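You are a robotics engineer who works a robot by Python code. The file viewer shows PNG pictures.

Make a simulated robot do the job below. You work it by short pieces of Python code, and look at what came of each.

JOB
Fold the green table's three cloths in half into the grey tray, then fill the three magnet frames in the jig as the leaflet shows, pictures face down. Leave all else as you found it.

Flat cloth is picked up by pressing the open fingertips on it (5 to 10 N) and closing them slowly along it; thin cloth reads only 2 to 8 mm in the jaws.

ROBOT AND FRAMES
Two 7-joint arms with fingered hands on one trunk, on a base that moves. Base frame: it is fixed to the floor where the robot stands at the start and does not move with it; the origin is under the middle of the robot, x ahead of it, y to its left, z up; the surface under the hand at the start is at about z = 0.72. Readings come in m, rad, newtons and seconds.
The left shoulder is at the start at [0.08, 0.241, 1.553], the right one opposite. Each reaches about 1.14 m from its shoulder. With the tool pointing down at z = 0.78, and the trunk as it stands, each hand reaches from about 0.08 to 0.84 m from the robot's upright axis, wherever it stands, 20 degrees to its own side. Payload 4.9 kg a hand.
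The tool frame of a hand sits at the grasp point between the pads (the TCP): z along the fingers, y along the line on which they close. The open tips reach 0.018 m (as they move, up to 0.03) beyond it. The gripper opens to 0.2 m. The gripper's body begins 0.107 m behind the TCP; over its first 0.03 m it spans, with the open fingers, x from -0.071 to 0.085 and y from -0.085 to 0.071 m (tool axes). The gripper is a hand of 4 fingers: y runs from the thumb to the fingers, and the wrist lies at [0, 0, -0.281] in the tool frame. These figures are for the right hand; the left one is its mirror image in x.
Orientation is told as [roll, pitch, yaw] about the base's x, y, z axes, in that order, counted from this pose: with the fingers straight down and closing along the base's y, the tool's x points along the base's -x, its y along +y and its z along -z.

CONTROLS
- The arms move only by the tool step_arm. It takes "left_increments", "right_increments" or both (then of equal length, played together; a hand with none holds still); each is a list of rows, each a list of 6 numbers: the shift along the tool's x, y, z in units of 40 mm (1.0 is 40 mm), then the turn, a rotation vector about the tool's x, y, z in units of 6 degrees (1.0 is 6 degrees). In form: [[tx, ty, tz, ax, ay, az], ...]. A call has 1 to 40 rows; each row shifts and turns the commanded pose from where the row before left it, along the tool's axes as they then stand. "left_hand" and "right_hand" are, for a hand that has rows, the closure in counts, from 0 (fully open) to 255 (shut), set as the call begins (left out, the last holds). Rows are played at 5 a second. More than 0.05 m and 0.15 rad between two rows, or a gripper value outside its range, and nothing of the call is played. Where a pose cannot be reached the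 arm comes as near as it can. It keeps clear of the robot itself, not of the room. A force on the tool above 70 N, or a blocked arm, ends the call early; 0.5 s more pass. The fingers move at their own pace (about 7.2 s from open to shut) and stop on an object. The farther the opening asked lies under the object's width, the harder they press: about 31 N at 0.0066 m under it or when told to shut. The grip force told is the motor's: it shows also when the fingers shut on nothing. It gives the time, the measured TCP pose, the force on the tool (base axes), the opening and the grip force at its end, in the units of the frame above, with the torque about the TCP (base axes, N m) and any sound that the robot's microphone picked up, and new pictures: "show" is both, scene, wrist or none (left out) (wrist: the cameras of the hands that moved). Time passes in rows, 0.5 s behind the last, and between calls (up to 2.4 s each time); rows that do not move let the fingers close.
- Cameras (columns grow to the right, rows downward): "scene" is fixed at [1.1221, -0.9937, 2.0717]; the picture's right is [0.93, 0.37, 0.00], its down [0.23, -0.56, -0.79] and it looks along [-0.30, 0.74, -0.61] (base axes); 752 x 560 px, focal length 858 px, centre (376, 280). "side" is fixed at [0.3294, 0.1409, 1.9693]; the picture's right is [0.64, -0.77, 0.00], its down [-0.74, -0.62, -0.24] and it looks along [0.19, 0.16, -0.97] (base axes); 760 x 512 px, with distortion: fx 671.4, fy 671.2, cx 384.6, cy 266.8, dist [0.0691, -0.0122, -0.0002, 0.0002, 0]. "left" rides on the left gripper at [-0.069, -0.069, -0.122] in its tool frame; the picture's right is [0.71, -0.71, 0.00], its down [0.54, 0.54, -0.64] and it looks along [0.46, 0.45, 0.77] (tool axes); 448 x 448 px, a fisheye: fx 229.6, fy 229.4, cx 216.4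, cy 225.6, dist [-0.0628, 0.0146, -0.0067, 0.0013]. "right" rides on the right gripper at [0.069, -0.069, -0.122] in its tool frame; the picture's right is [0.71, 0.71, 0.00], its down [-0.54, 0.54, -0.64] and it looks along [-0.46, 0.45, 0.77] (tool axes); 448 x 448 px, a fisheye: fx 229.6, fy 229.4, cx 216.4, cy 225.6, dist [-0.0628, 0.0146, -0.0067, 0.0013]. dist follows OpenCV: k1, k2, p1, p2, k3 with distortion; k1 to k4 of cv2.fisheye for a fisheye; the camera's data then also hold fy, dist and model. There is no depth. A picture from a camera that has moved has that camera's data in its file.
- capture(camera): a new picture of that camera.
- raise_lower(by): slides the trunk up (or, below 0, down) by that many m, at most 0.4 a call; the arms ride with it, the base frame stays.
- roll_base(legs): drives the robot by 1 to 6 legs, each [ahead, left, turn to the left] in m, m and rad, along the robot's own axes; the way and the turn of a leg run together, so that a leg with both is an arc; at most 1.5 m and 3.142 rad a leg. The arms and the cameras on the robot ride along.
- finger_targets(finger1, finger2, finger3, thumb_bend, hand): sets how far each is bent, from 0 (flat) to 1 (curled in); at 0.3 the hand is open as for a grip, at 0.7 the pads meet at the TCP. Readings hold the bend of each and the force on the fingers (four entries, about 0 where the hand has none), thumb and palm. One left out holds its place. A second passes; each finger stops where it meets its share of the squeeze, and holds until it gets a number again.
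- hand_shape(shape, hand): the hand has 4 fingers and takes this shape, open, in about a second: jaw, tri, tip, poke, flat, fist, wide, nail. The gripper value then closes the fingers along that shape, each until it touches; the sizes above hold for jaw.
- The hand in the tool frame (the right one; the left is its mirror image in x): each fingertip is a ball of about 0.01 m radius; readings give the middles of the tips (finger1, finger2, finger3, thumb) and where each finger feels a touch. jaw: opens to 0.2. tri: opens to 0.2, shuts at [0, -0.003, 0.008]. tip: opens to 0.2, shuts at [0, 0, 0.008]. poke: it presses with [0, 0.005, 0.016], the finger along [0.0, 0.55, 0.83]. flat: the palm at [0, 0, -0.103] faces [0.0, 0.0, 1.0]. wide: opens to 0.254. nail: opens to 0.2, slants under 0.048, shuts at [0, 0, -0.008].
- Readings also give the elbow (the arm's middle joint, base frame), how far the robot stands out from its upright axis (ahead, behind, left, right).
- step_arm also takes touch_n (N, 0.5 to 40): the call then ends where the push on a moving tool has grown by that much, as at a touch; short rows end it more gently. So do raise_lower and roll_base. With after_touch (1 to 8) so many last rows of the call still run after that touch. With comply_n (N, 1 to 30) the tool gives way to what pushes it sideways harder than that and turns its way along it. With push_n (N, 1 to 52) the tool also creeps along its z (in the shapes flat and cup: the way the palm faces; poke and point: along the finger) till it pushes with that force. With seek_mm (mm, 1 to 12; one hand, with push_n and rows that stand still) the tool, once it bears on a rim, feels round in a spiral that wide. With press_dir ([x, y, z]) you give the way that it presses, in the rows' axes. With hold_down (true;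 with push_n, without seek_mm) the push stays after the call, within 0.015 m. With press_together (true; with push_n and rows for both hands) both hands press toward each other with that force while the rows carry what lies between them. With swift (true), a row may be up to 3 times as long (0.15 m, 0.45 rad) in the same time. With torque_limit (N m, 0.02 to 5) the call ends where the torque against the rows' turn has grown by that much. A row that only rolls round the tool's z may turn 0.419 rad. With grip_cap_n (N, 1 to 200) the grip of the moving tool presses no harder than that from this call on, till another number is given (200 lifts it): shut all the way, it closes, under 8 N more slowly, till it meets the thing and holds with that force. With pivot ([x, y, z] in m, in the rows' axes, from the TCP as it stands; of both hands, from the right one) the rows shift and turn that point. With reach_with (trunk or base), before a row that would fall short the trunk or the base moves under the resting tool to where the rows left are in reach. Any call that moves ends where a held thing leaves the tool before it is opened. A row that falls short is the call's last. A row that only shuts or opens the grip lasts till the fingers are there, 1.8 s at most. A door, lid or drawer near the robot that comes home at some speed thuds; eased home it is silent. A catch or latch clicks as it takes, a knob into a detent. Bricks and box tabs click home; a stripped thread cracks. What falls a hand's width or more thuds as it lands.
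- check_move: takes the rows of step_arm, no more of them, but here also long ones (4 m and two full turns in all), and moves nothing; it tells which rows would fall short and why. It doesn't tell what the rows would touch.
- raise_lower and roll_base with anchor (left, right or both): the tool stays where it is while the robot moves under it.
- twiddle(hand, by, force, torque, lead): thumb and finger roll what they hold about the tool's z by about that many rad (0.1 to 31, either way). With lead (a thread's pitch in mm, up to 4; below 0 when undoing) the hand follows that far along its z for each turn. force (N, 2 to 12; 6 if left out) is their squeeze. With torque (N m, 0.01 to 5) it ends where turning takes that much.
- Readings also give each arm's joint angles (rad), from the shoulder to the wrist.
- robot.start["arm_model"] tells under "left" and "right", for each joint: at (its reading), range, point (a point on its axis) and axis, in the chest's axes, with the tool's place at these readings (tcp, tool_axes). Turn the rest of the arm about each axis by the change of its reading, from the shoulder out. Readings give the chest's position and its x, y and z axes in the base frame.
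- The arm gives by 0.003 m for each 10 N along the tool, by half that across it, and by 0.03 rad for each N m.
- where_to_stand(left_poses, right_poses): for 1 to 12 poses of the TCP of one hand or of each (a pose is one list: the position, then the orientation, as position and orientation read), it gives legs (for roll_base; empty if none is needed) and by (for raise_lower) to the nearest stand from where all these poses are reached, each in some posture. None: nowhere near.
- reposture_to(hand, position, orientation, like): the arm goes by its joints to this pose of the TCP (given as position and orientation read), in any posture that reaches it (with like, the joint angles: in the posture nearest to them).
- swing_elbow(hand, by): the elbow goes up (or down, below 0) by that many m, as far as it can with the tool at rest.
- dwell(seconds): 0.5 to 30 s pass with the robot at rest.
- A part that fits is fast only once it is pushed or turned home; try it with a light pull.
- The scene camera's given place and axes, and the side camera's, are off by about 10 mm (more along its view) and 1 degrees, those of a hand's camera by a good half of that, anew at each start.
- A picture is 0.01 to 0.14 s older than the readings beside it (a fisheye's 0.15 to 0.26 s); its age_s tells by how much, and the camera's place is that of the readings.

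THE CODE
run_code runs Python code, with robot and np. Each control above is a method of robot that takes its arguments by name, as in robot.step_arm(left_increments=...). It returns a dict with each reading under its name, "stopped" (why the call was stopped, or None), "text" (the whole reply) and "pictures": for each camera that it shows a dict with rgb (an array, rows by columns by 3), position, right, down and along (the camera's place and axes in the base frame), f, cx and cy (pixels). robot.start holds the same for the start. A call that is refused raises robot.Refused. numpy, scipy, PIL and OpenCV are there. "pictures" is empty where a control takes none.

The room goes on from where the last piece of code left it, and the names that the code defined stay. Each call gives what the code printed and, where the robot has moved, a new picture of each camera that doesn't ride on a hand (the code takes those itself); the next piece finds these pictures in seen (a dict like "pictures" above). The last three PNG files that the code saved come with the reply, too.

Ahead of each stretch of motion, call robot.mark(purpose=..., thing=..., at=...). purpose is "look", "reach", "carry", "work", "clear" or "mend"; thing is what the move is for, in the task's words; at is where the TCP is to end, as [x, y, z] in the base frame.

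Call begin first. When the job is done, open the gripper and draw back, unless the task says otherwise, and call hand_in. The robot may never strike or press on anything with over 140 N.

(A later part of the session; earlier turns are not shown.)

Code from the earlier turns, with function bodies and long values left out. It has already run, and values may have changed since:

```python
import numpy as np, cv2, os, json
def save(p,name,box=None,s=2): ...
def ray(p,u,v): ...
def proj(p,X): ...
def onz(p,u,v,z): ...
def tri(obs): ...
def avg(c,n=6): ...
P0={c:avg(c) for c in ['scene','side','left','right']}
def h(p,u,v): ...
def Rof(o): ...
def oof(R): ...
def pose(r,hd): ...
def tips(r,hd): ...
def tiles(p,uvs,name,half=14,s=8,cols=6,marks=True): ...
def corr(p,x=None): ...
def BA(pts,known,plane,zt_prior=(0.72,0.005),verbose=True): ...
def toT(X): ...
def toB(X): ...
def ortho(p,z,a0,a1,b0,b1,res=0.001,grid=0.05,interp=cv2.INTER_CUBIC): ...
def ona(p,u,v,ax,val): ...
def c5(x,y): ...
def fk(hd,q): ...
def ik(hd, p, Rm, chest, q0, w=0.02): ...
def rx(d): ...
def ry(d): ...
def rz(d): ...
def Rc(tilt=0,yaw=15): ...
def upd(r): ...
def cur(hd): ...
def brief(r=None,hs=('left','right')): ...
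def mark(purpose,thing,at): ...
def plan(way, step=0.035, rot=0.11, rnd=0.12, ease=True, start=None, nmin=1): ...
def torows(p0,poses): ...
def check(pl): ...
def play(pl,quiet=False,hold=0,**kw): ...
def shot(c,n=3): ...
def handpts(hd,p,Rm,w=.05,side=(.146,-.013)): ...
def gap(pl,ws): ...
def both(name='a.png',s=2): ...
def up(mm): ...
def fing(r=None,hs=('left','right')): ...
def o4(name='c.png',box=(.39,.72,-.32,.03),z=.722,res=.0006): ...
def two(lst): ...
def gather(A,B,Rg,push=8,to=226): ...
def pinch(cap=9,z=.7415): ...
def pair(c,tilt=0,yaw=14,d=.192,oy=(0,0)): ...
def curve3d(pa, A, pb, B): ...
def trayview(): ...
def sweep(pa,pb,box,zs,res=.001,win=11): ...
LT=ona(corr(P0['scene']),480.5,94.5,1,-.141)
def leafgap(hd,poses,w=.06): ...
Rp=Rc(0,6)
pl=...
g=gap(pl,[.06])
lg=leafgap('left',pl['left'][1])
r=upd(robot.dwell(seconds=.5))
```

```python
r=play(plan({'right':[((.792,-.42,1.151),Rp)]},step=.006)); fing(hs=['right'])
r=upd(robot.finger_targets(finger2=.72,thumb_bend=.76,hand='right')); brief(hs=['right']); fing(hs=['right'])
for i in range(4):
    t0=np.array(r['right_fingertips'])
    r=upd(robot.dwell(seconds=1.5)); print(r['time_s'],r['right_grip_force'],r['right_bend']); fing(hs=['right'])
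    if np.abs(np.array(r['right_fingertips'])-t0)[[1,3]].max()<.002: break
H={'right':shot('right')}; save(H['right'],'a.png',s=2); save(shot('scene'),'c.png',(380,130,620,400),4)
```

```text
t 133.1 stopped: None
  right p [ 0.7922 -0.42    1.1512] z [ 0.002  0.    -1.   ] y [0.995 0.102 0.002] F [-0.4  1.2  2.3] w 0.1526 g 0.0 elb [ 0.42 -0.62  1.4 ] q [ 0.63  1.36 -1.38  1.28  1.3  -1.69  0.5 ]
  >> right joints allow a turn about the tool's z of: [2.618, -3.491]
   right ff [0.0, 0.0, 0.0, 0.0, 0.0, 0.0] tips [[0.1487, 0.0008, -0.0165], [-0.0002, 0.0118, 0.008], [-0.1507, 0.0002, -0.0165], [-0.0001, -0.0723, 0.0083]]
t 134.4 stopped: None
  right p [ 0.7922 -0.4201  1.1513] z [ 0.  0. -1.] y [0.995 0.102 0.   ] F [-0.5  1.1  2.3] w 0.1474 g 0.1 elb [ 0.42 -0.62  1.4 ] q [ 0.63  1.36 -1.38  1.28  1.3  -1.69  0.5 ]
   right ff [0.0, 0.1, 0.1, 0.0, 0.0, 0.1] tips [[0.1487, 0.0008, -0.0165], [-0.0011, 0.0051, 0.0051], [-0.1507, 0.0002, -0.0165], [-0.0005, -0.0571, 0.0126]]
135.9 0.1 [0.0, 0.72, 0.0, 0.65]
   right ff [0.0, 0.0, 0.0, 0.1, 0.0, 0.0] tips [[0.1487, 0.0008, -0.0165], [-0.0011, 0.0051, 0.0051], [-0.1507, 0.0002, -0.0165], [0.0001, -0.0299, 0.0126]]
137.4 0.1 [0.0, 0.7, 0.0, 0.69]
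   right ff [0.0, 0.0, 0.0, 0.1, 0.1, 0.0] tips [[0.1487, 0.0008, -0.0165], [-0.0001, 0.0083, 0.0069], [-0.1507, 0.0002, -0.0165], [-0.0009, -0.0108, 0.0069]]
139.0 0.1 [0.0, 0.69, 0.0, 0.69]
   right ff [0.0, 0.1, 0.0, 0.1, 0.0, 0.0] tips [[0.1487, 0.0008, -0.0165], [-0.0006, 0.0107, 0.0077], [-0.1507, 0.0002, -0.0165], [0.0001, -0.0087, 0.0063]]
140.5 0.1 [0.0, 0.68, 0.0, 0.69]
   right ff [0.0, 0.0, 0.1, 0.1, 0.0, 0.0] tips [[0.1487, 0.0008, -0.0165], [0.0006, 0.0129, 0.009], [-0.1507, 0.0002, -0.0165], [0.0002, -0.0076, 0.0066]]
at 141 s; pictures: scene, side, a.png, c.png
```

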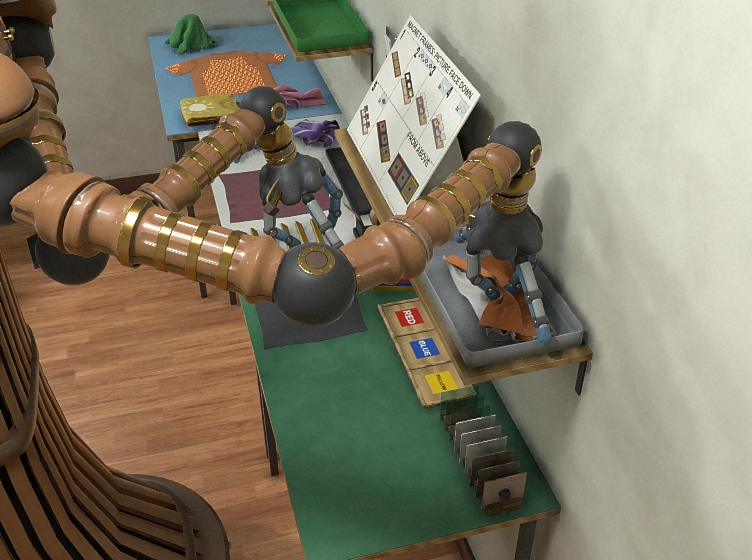

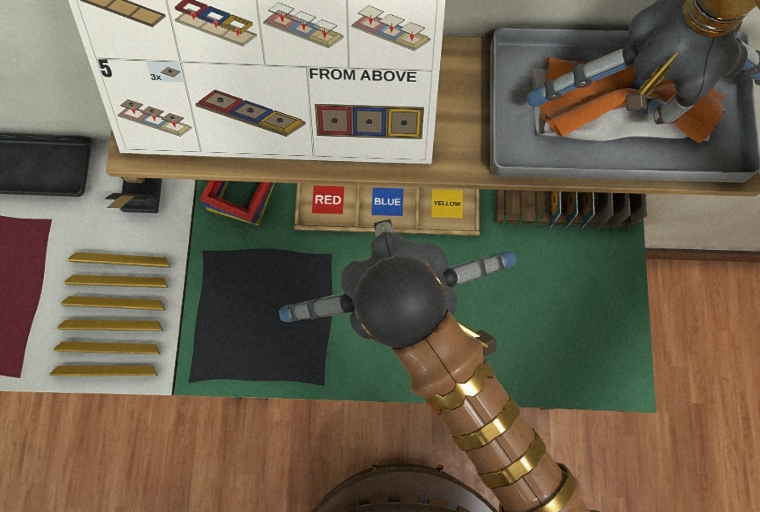

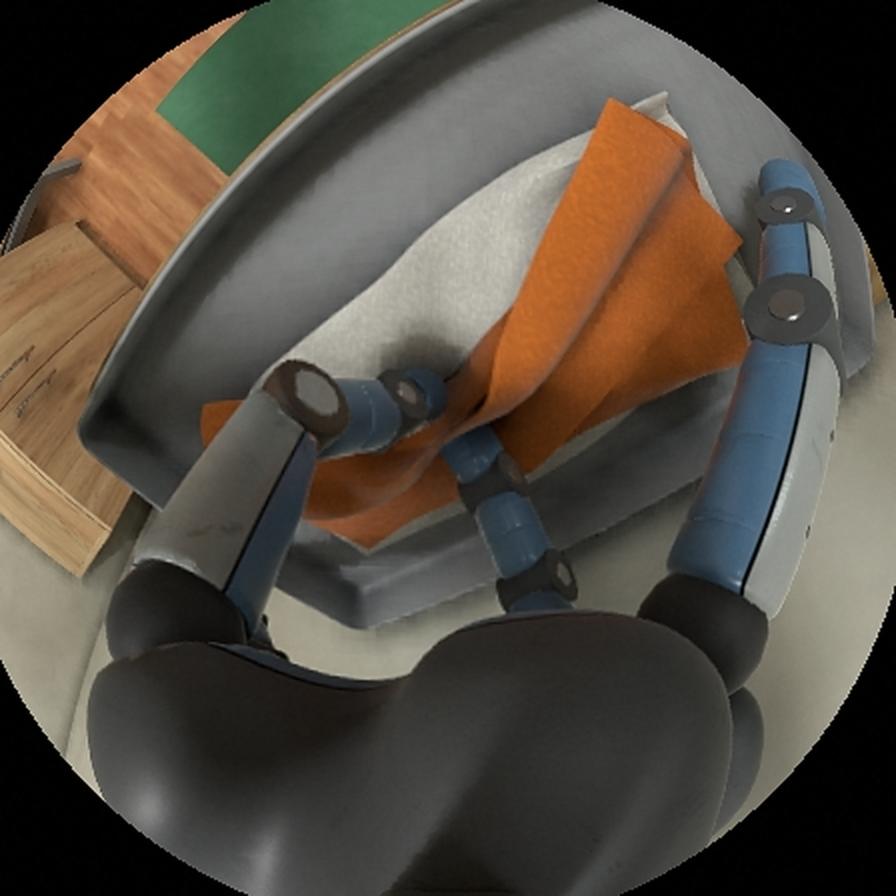

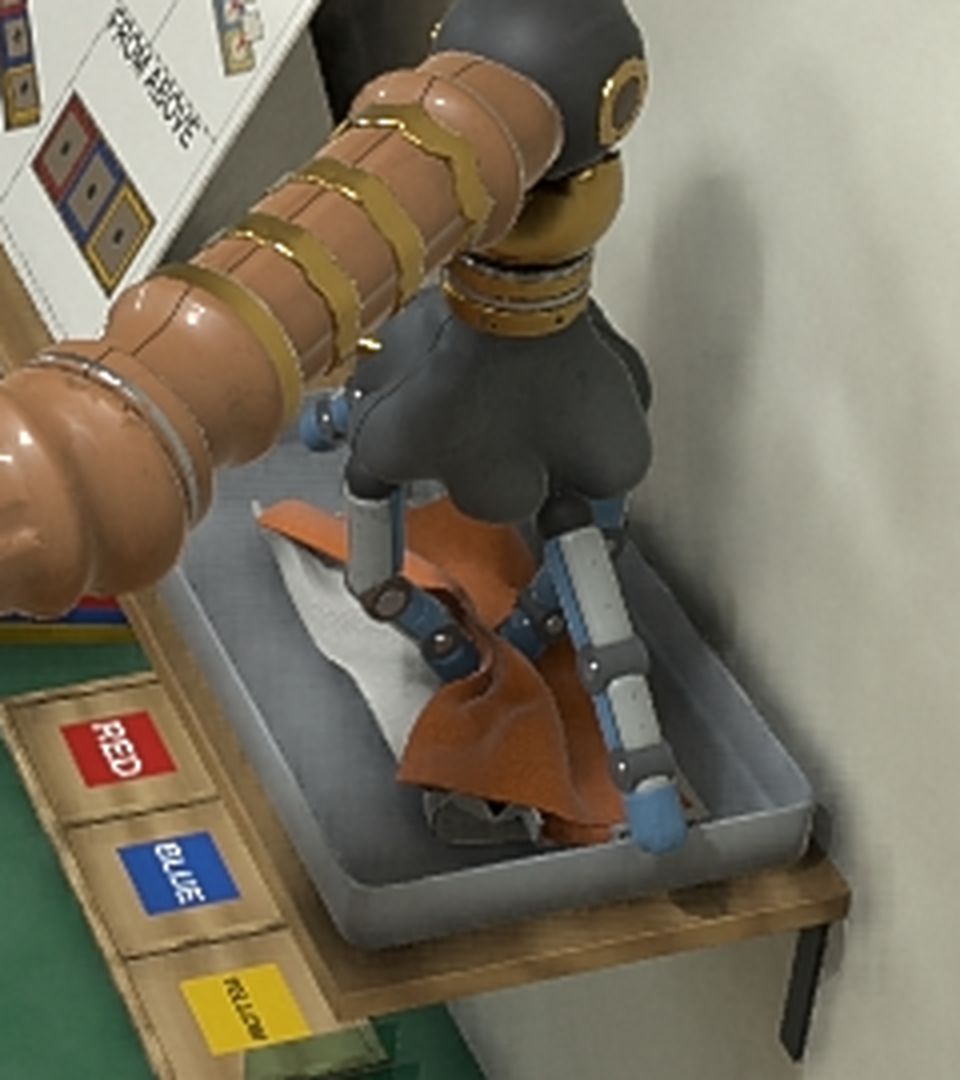

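```python
r=play(plan({'right':[((.785,-.42,1.205),Rp)]},step=.01)); fing(hs=['right'])
H={'right':shot('right')}; save(H['right'],'a.png',s=2); save(shot('scene'),'c.png',(380,130,620,400),4)
```

```text
t 142.4 stopped: None
  right p [ 0.7853 -0.4201  1.2053] z [ 0.002  0.    -1.   ] y [0.995 0.102 0.002] F [-1.  -0.8  0.9] w 0.1357 g 0.1 elb [ 0.43 -0.63  1.42] q [ 0.64  1.42 -1.34  1.32  1.36 -1.75  0.53]
  >> right joints allow a turn about the tool's z of: [2.618, -3.491]
   right ff [0.1, 0.0, 0.1, 0.0, 0.1, 0.0] tips [[0.1487, 0.0008, -0.0165], [0.0005, 0.0151, 0.0092], [-0.1507, 0.0002, -0.0165], [0.0, -0.0051, 0.0045]]
at 143 s; pictures: scene, side, a.png, c.png
```

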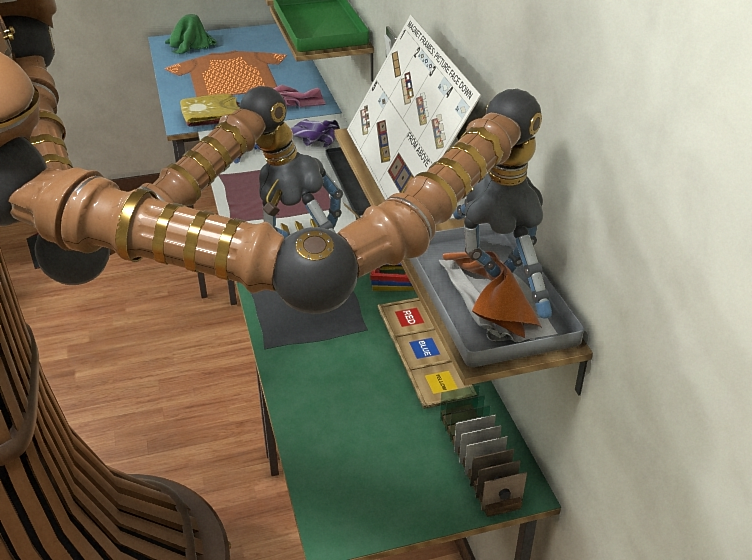

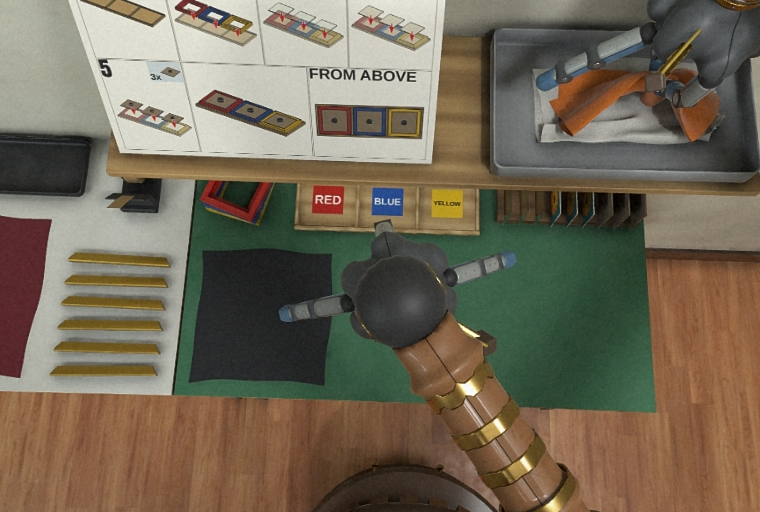

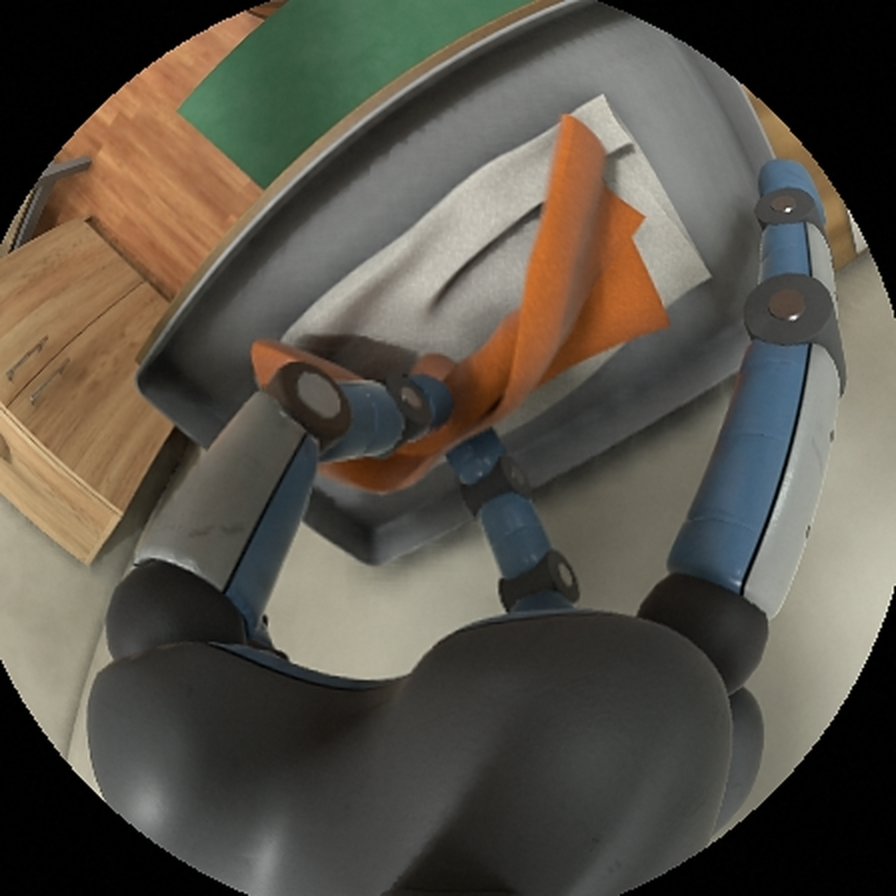

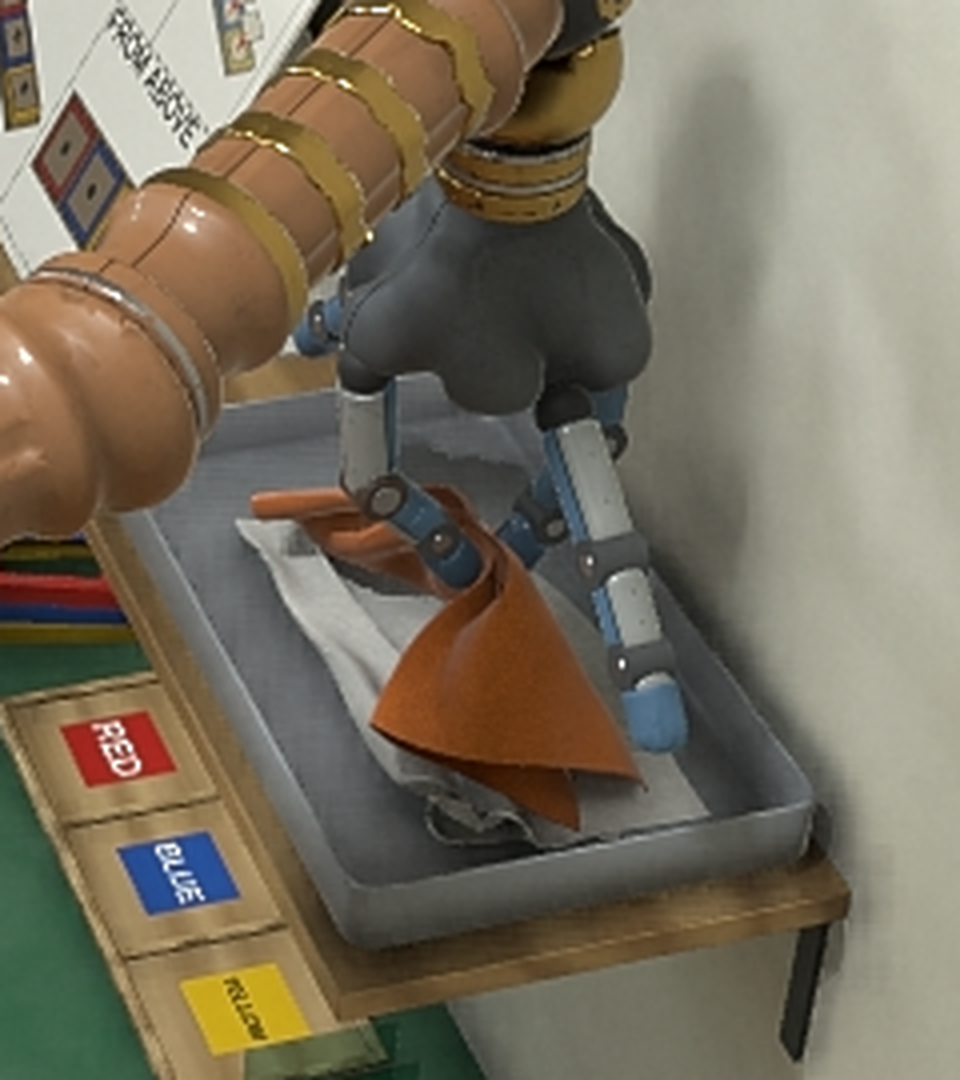

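```python
mark('mend','orange cloth',[.53,-.40,.98])
pl=plan({'right':[((.775,-.42,1.31),Rc(15,6)),((.62,-.42,1.31),Rc(22,6)),((.53,-.42,1.22),Rc(20,6)),((.53,-.42,1.0),Rc(8,6))],
         'left':[((.53,-.09,1.10),Rc(15,16)),((.52,-.07,1.05),Rc(12,14)),((.52,-.06,1.0),Rc(10,10)),((.52,-.06,.96),Rc(8,6))]},step=[.02,.03,.03,.03])
print(gap(pl,[.06])); r=check(pl)
if 'every row is in reach' in r['text']:
    r=play(pl); fing(hs=['right'])
    H=both(); Ht=trayview(); save(Ht['scene'],'b.png',(260,300,480,540),5)
```

```text
[0.198 0.204 0.213 0.224 0.236 0.24  0.231 0.216 0.202 0.191 0.182 0.174 0.165 0.157 0.151 0.145 0.137 0.129 0.121 0.105 0.088 0.072 0.06  0.055]
CHECK 24 every row is in reach
left fingertips at the last pose, as now bent (base frame): [[0.547, 0.166, 0.973], [0.476, 0.298, 0.957], [0.345, 0.374, 0.971], [0.421, 0.244, 0.947]]
right fingertips at the last pose, as now bent (base frame): [[0.571, 0.098, 1.015], [0.687, 0.003, 0.993], [0.777, -0.118, 1.02], [0.672, -0.011, 0.995]]
t 148.6 stopped: None
  right p [ 0.5286 -0.4191  1.0001] z [ 0.138  0.004 -0.99 ] y [0.985 0.105 0.138] F [0.7 0.7 3.2] w 0.1357 g 0.1 elb [ 0.24 -0.75  1.29] q [ 1.18  1.15 -1.84  2.15  0.96 -1.52  0.91]
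  left p [ 0.519  -0.0597  0.9598] z [ 0.141  0.003 -0.99 ] y [0.984 0.107 0.141] F [ 2.1 -0.   1.2] w 0.0587 g 0.1 elb [ 0.12 -0.27  1.23] q [-1.49  0.98  1.82  2.07 -0.86 -1.54 -0.51]
  >> left joints allow a turn about the tool's z of: [3.316, -4.189]
  >> right joints allow a turn about the tool's z of: [2.618, -4.538]
   right ff [0.0, 0.0, 0.1, 0.1, 0.0, 0.0] tips [[0.1487, 0.0008, -0.0165], [0.0005, 0.0151, 0.0092], [-0.1507, 0.0002, -0.0165], [0.0008, -0.0039, 0.0049]]
at 149 s; pictures: scene, side, a.png, c.png, b.png
```

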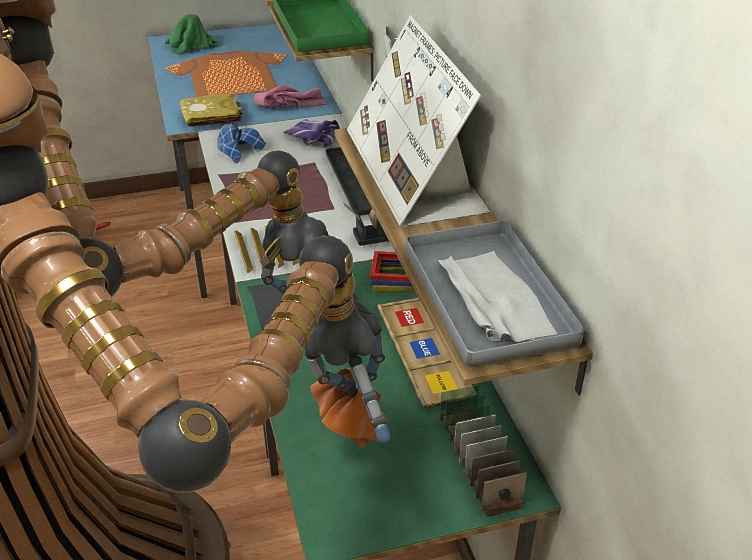

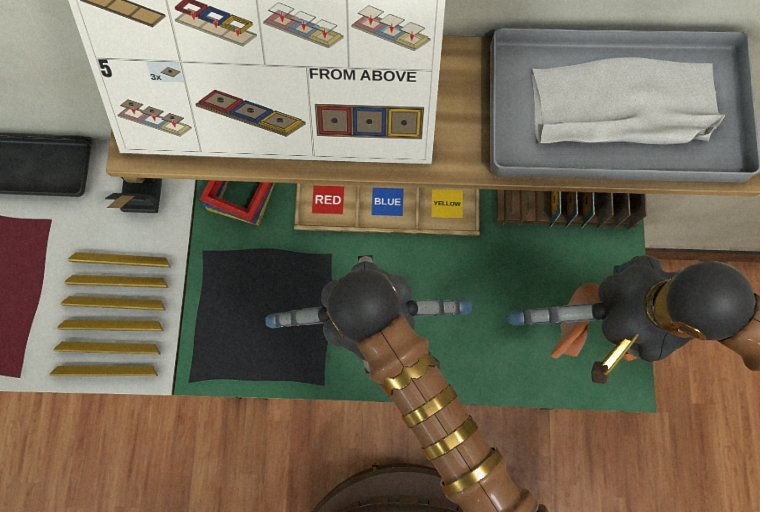

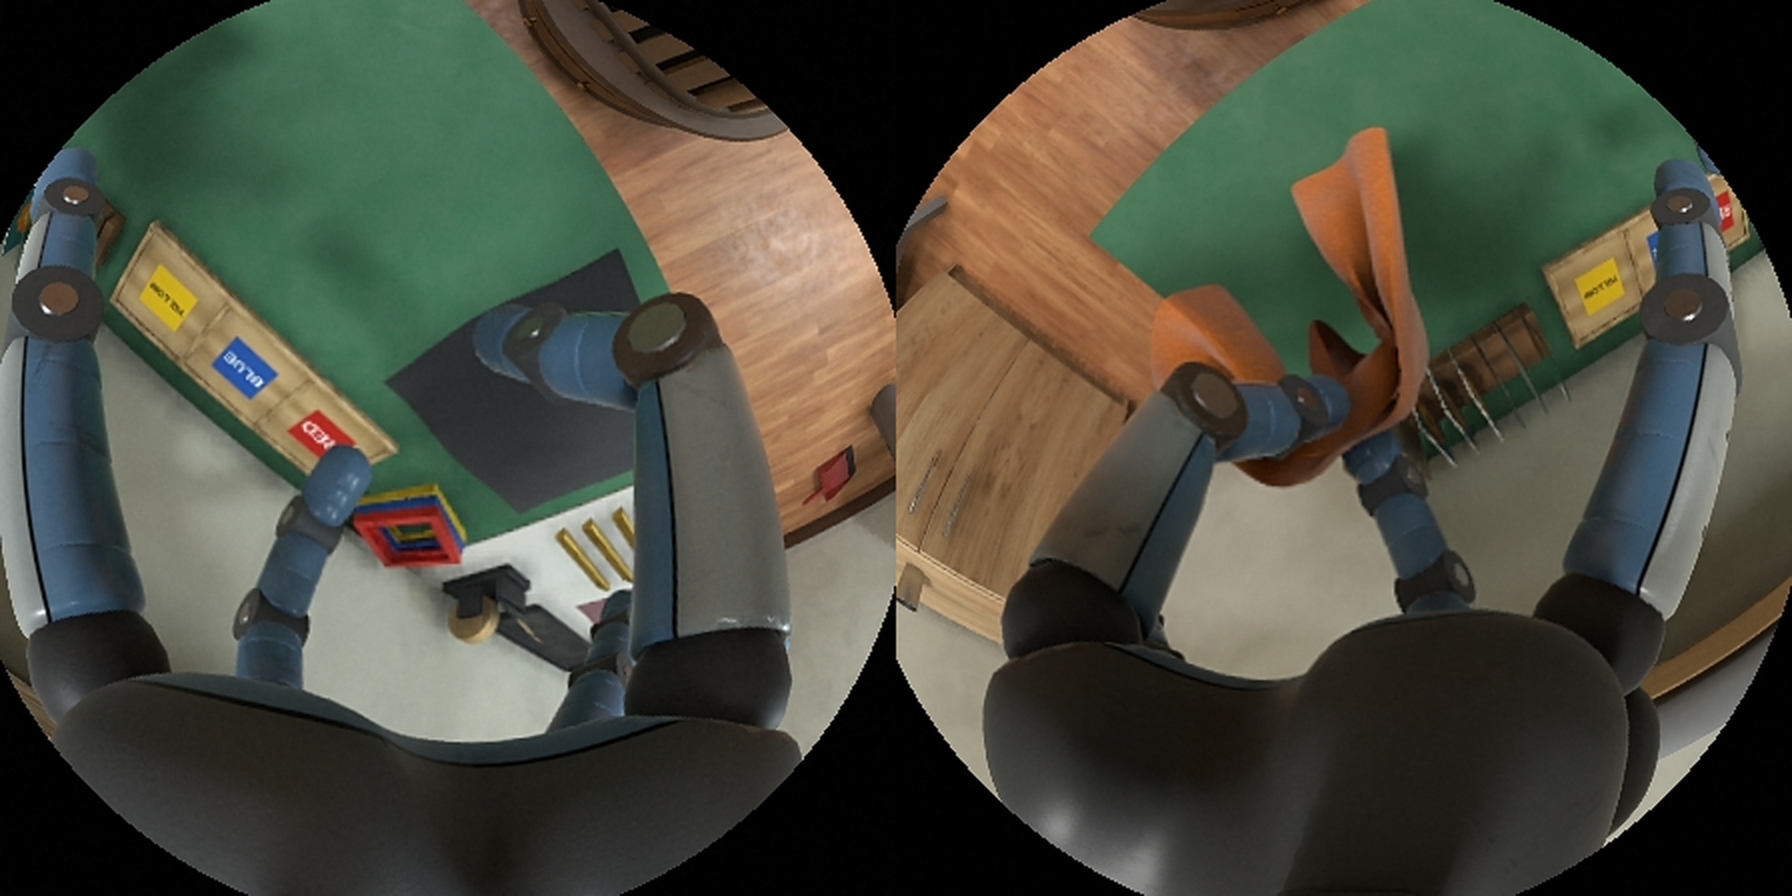

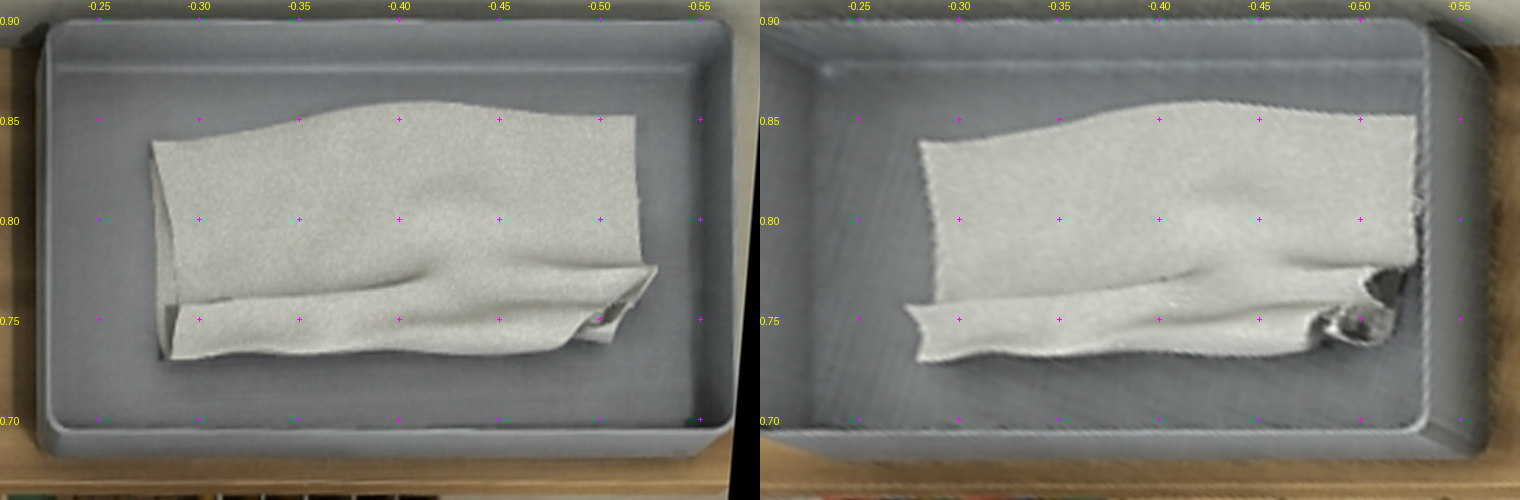

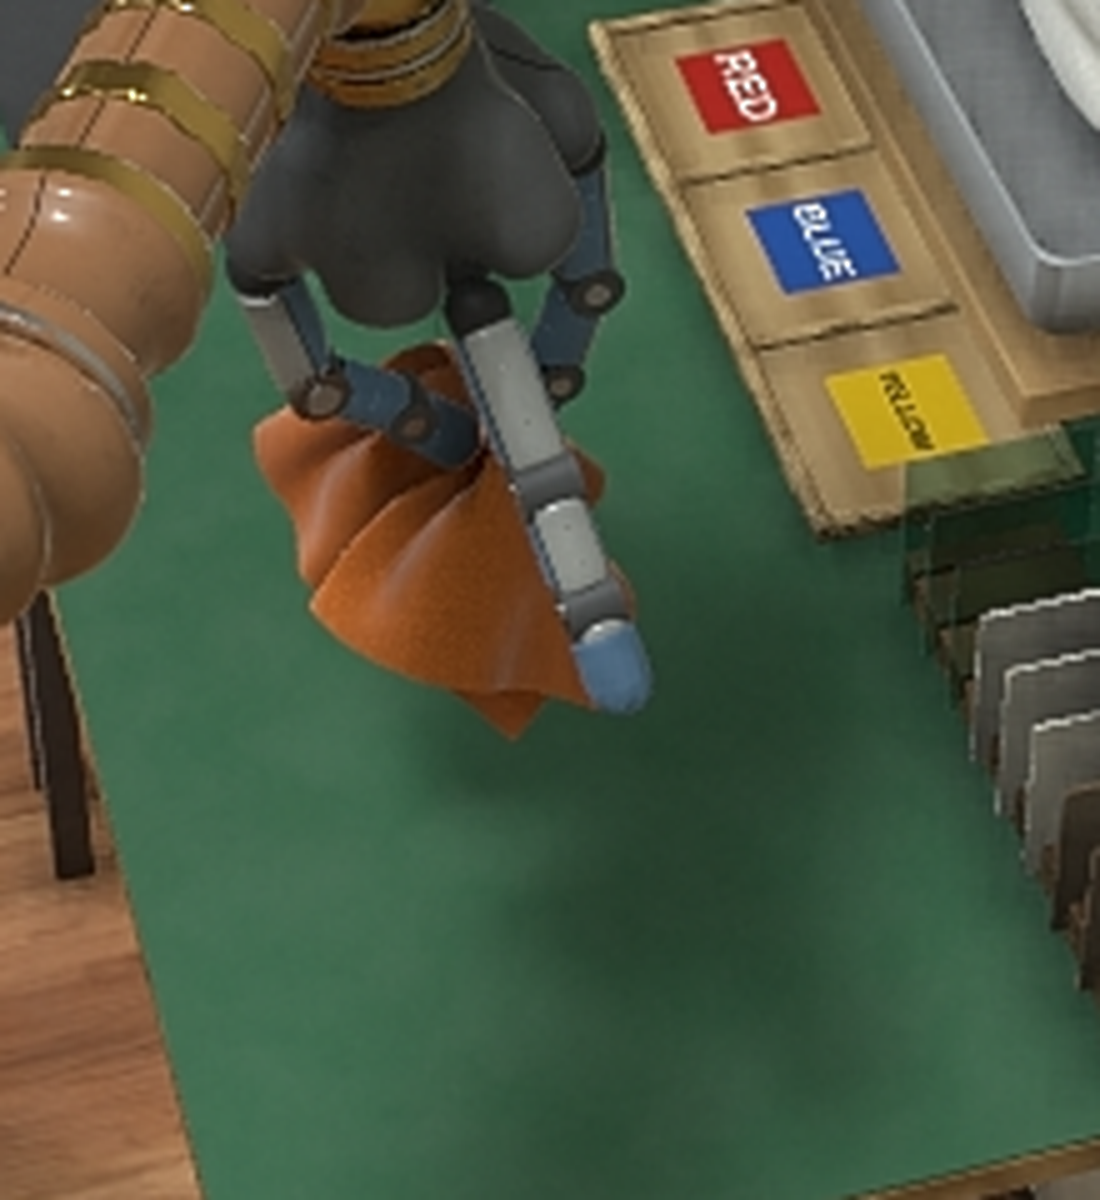

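```python
mark('mend','orange cloth',[.52,-.32,.75])
Lw=((.50,.03,.93),Rc(5,10))
pl=plan({'right':[((.62,-.34,.90),Rc(15,3)),((.635,-.32,.85),Rc(15,3)),((.60,-.32,.815),Rc(10,3)),((.56,-.32,.775),Rc(5,3)),((.525,-.32,.748),Rc(0,3))],
         'left':[Lw]*5},step=[.03,.02,.012,.012,.012])
print(gap(pl,[.06]).min()); r=check(pl)
if 'every row is in reach' in r['text']:
    r=play(pl); fing(hs=['right'])
    H=both(); H=o4(box=(.39,.72,-.5,-.15))
```

```text
0.048
CHECK 23 every row is in reach
left fingertips at the last pose, as now bent (base frame): [[0.483, 0.232, 0.943], [0.404, 0.358, 0.925], [0.268, 0.426, 0.941], [0.352, 0.301, 0.919]]
right fingertips at the last pose, as now bent (base frame): [[0.515, 0.18, 0.765], [0.623, 0.077, 0.738], [0.71, -0.046, 0.766], [0.609, 0.065, 0.743]]
t 154.4 stopped: None
  right p [ 0.5252 -0.3211  0.7482] z [ 0.002  0.002 -1.   ] y [0.999 0.053 0.002] F [ 0.4 -0.2  1.6] w 0.1357 g 0.1 elb [ 0.27 -0.62  1.17] q [ 0.91  0.84 -1.98  1.6   0.78 -1.29  0.91]
  left p [0.5003 0.03   0.9303] z [ 0.088 -0.003 -0.996] y [0.981 0.176 0.086] F [ 1.2 -0.9  0. ] w 0.0587 g 0.0 elb [ 0.16 -0.24  1.2 ] q [-1.36  0.92  1.88  2.09 -0.79 -1.6  -0.61]
  >> left joints allow a turn about the tool's z of: [3.142, -4.363]
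  >> right joints allow a turn about the tool's z of: [2.793, -4.363]
   right ff [0.0, 0.0, 0.0, 0.0, 0.0, 0.0] tips [[0.1487, 0.0008, -0.0165], [0.0005, 0.0151, 0.0092], [-0.1507, 0.0002, -0.0165], [0.0001, -0.0036, 0.0041]]
at 154 s; pictures: scene, side, a.png, c.png
```

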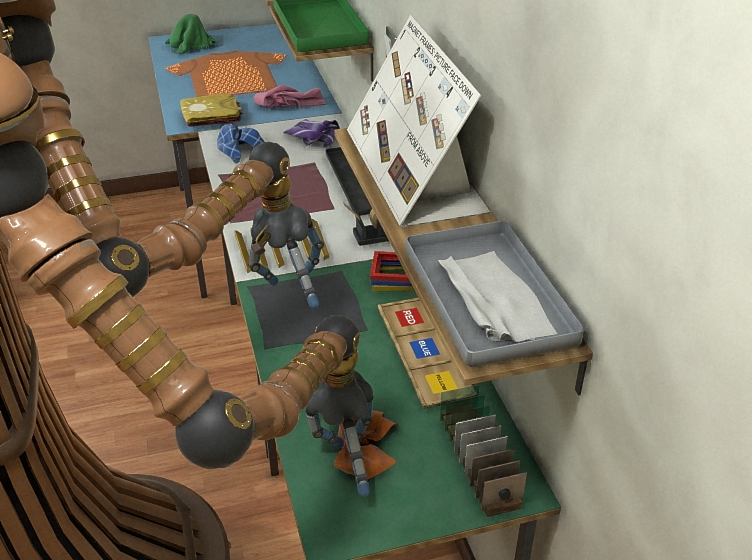

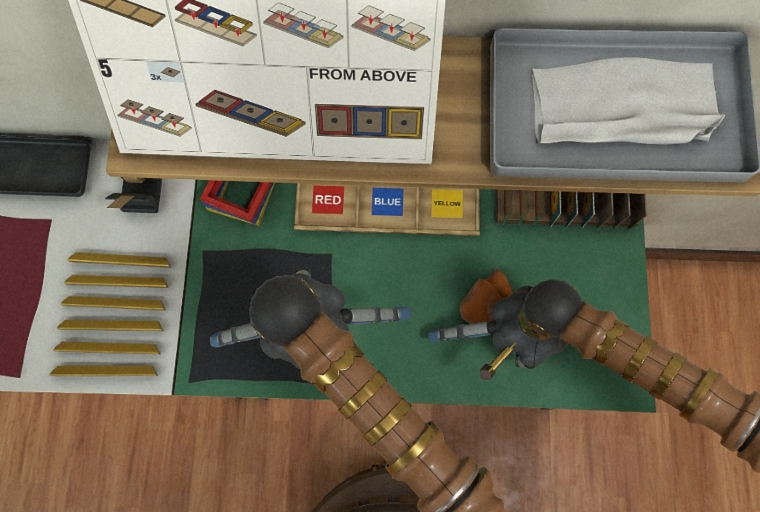

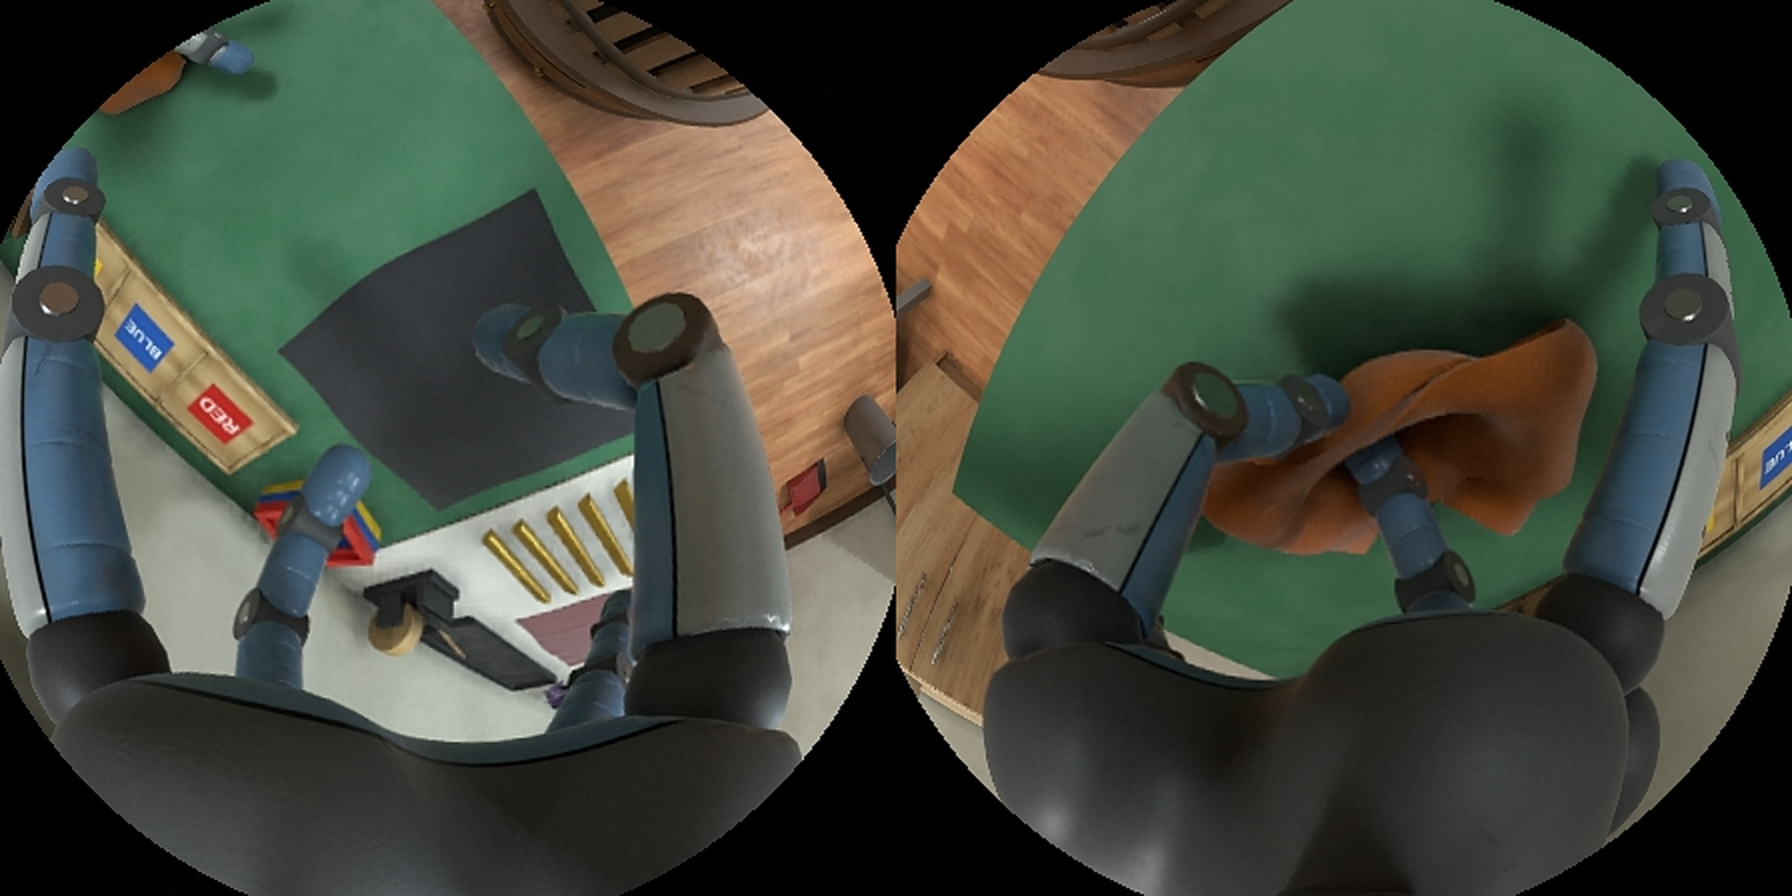

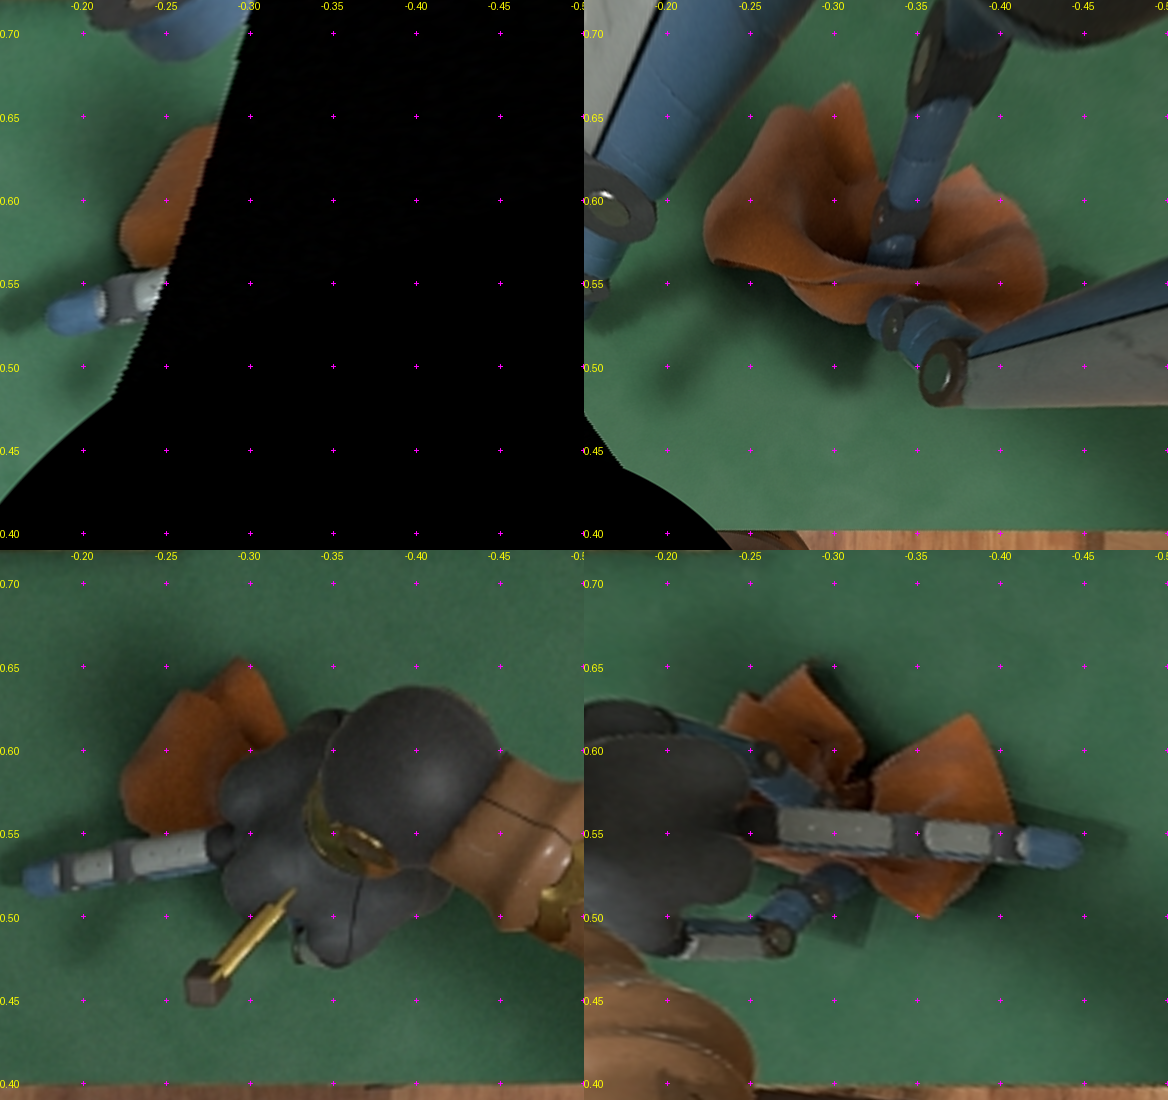

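```python
r=upd(robot.finger_targets(finger2=.58,thumb_bend=.58,hand='right')); fing(hs=['right'])
r=play(plan({'right':[((.527,-.32,.79),Rc(0,3)),((.52,-.34,.85),Rc(0,3))]},step=[.008,.02])); fing(hs=['right'])
H=both(); H=o4(box=(.39,.72,-.5,-.15)); save(H['scene'],'b.png',(280,370,440,510),7)
```

```text
right ff [0.0, 0.0, 0.0, 0.0, 0.0, 0.1] tips [[0.1487, 0.0008, -0.0165], [0.0, 0.0232, 0.0087], [-0.1507, 0.0002, -0.0165], [0.0003, -0.0171, 0.0053]]
t 156.2 stopped: stopped in row 1 (right hand): the held thing left the tool; the commanded pose is now the measured one
  right p [ 0.5255 -0.3205  0.7503] z [ 0.002  0.002 -1.   ] y [0.999 0.053 0.002] F [ 0.1 -0.5  1.4] w 0.1379 g 0.1 elb [ 0.27 -0.62  1.17] q [ 0.91  0.84 -1.98  1.61  0.79 -1.29  0.91]
  >> right joints allow a turn about the tool's z of: [2.793, -4.363]
  >> stopped in row 1 (right hand): the held thing left the tool; the commanded pose is now the measured one
   right ff [0.0, 0.1, 0.0, 0.0, 0.1, 0.1] tips [[0.1487, 0.0008, -0.0165], [0.0003, 0.0273, 0.0091], [-0.1507, 0.0002, -0.0165], [0.0, -0.0249, 0.005]]
at 156 s; pictures: scene, side, a.png, c.png, b.png
```

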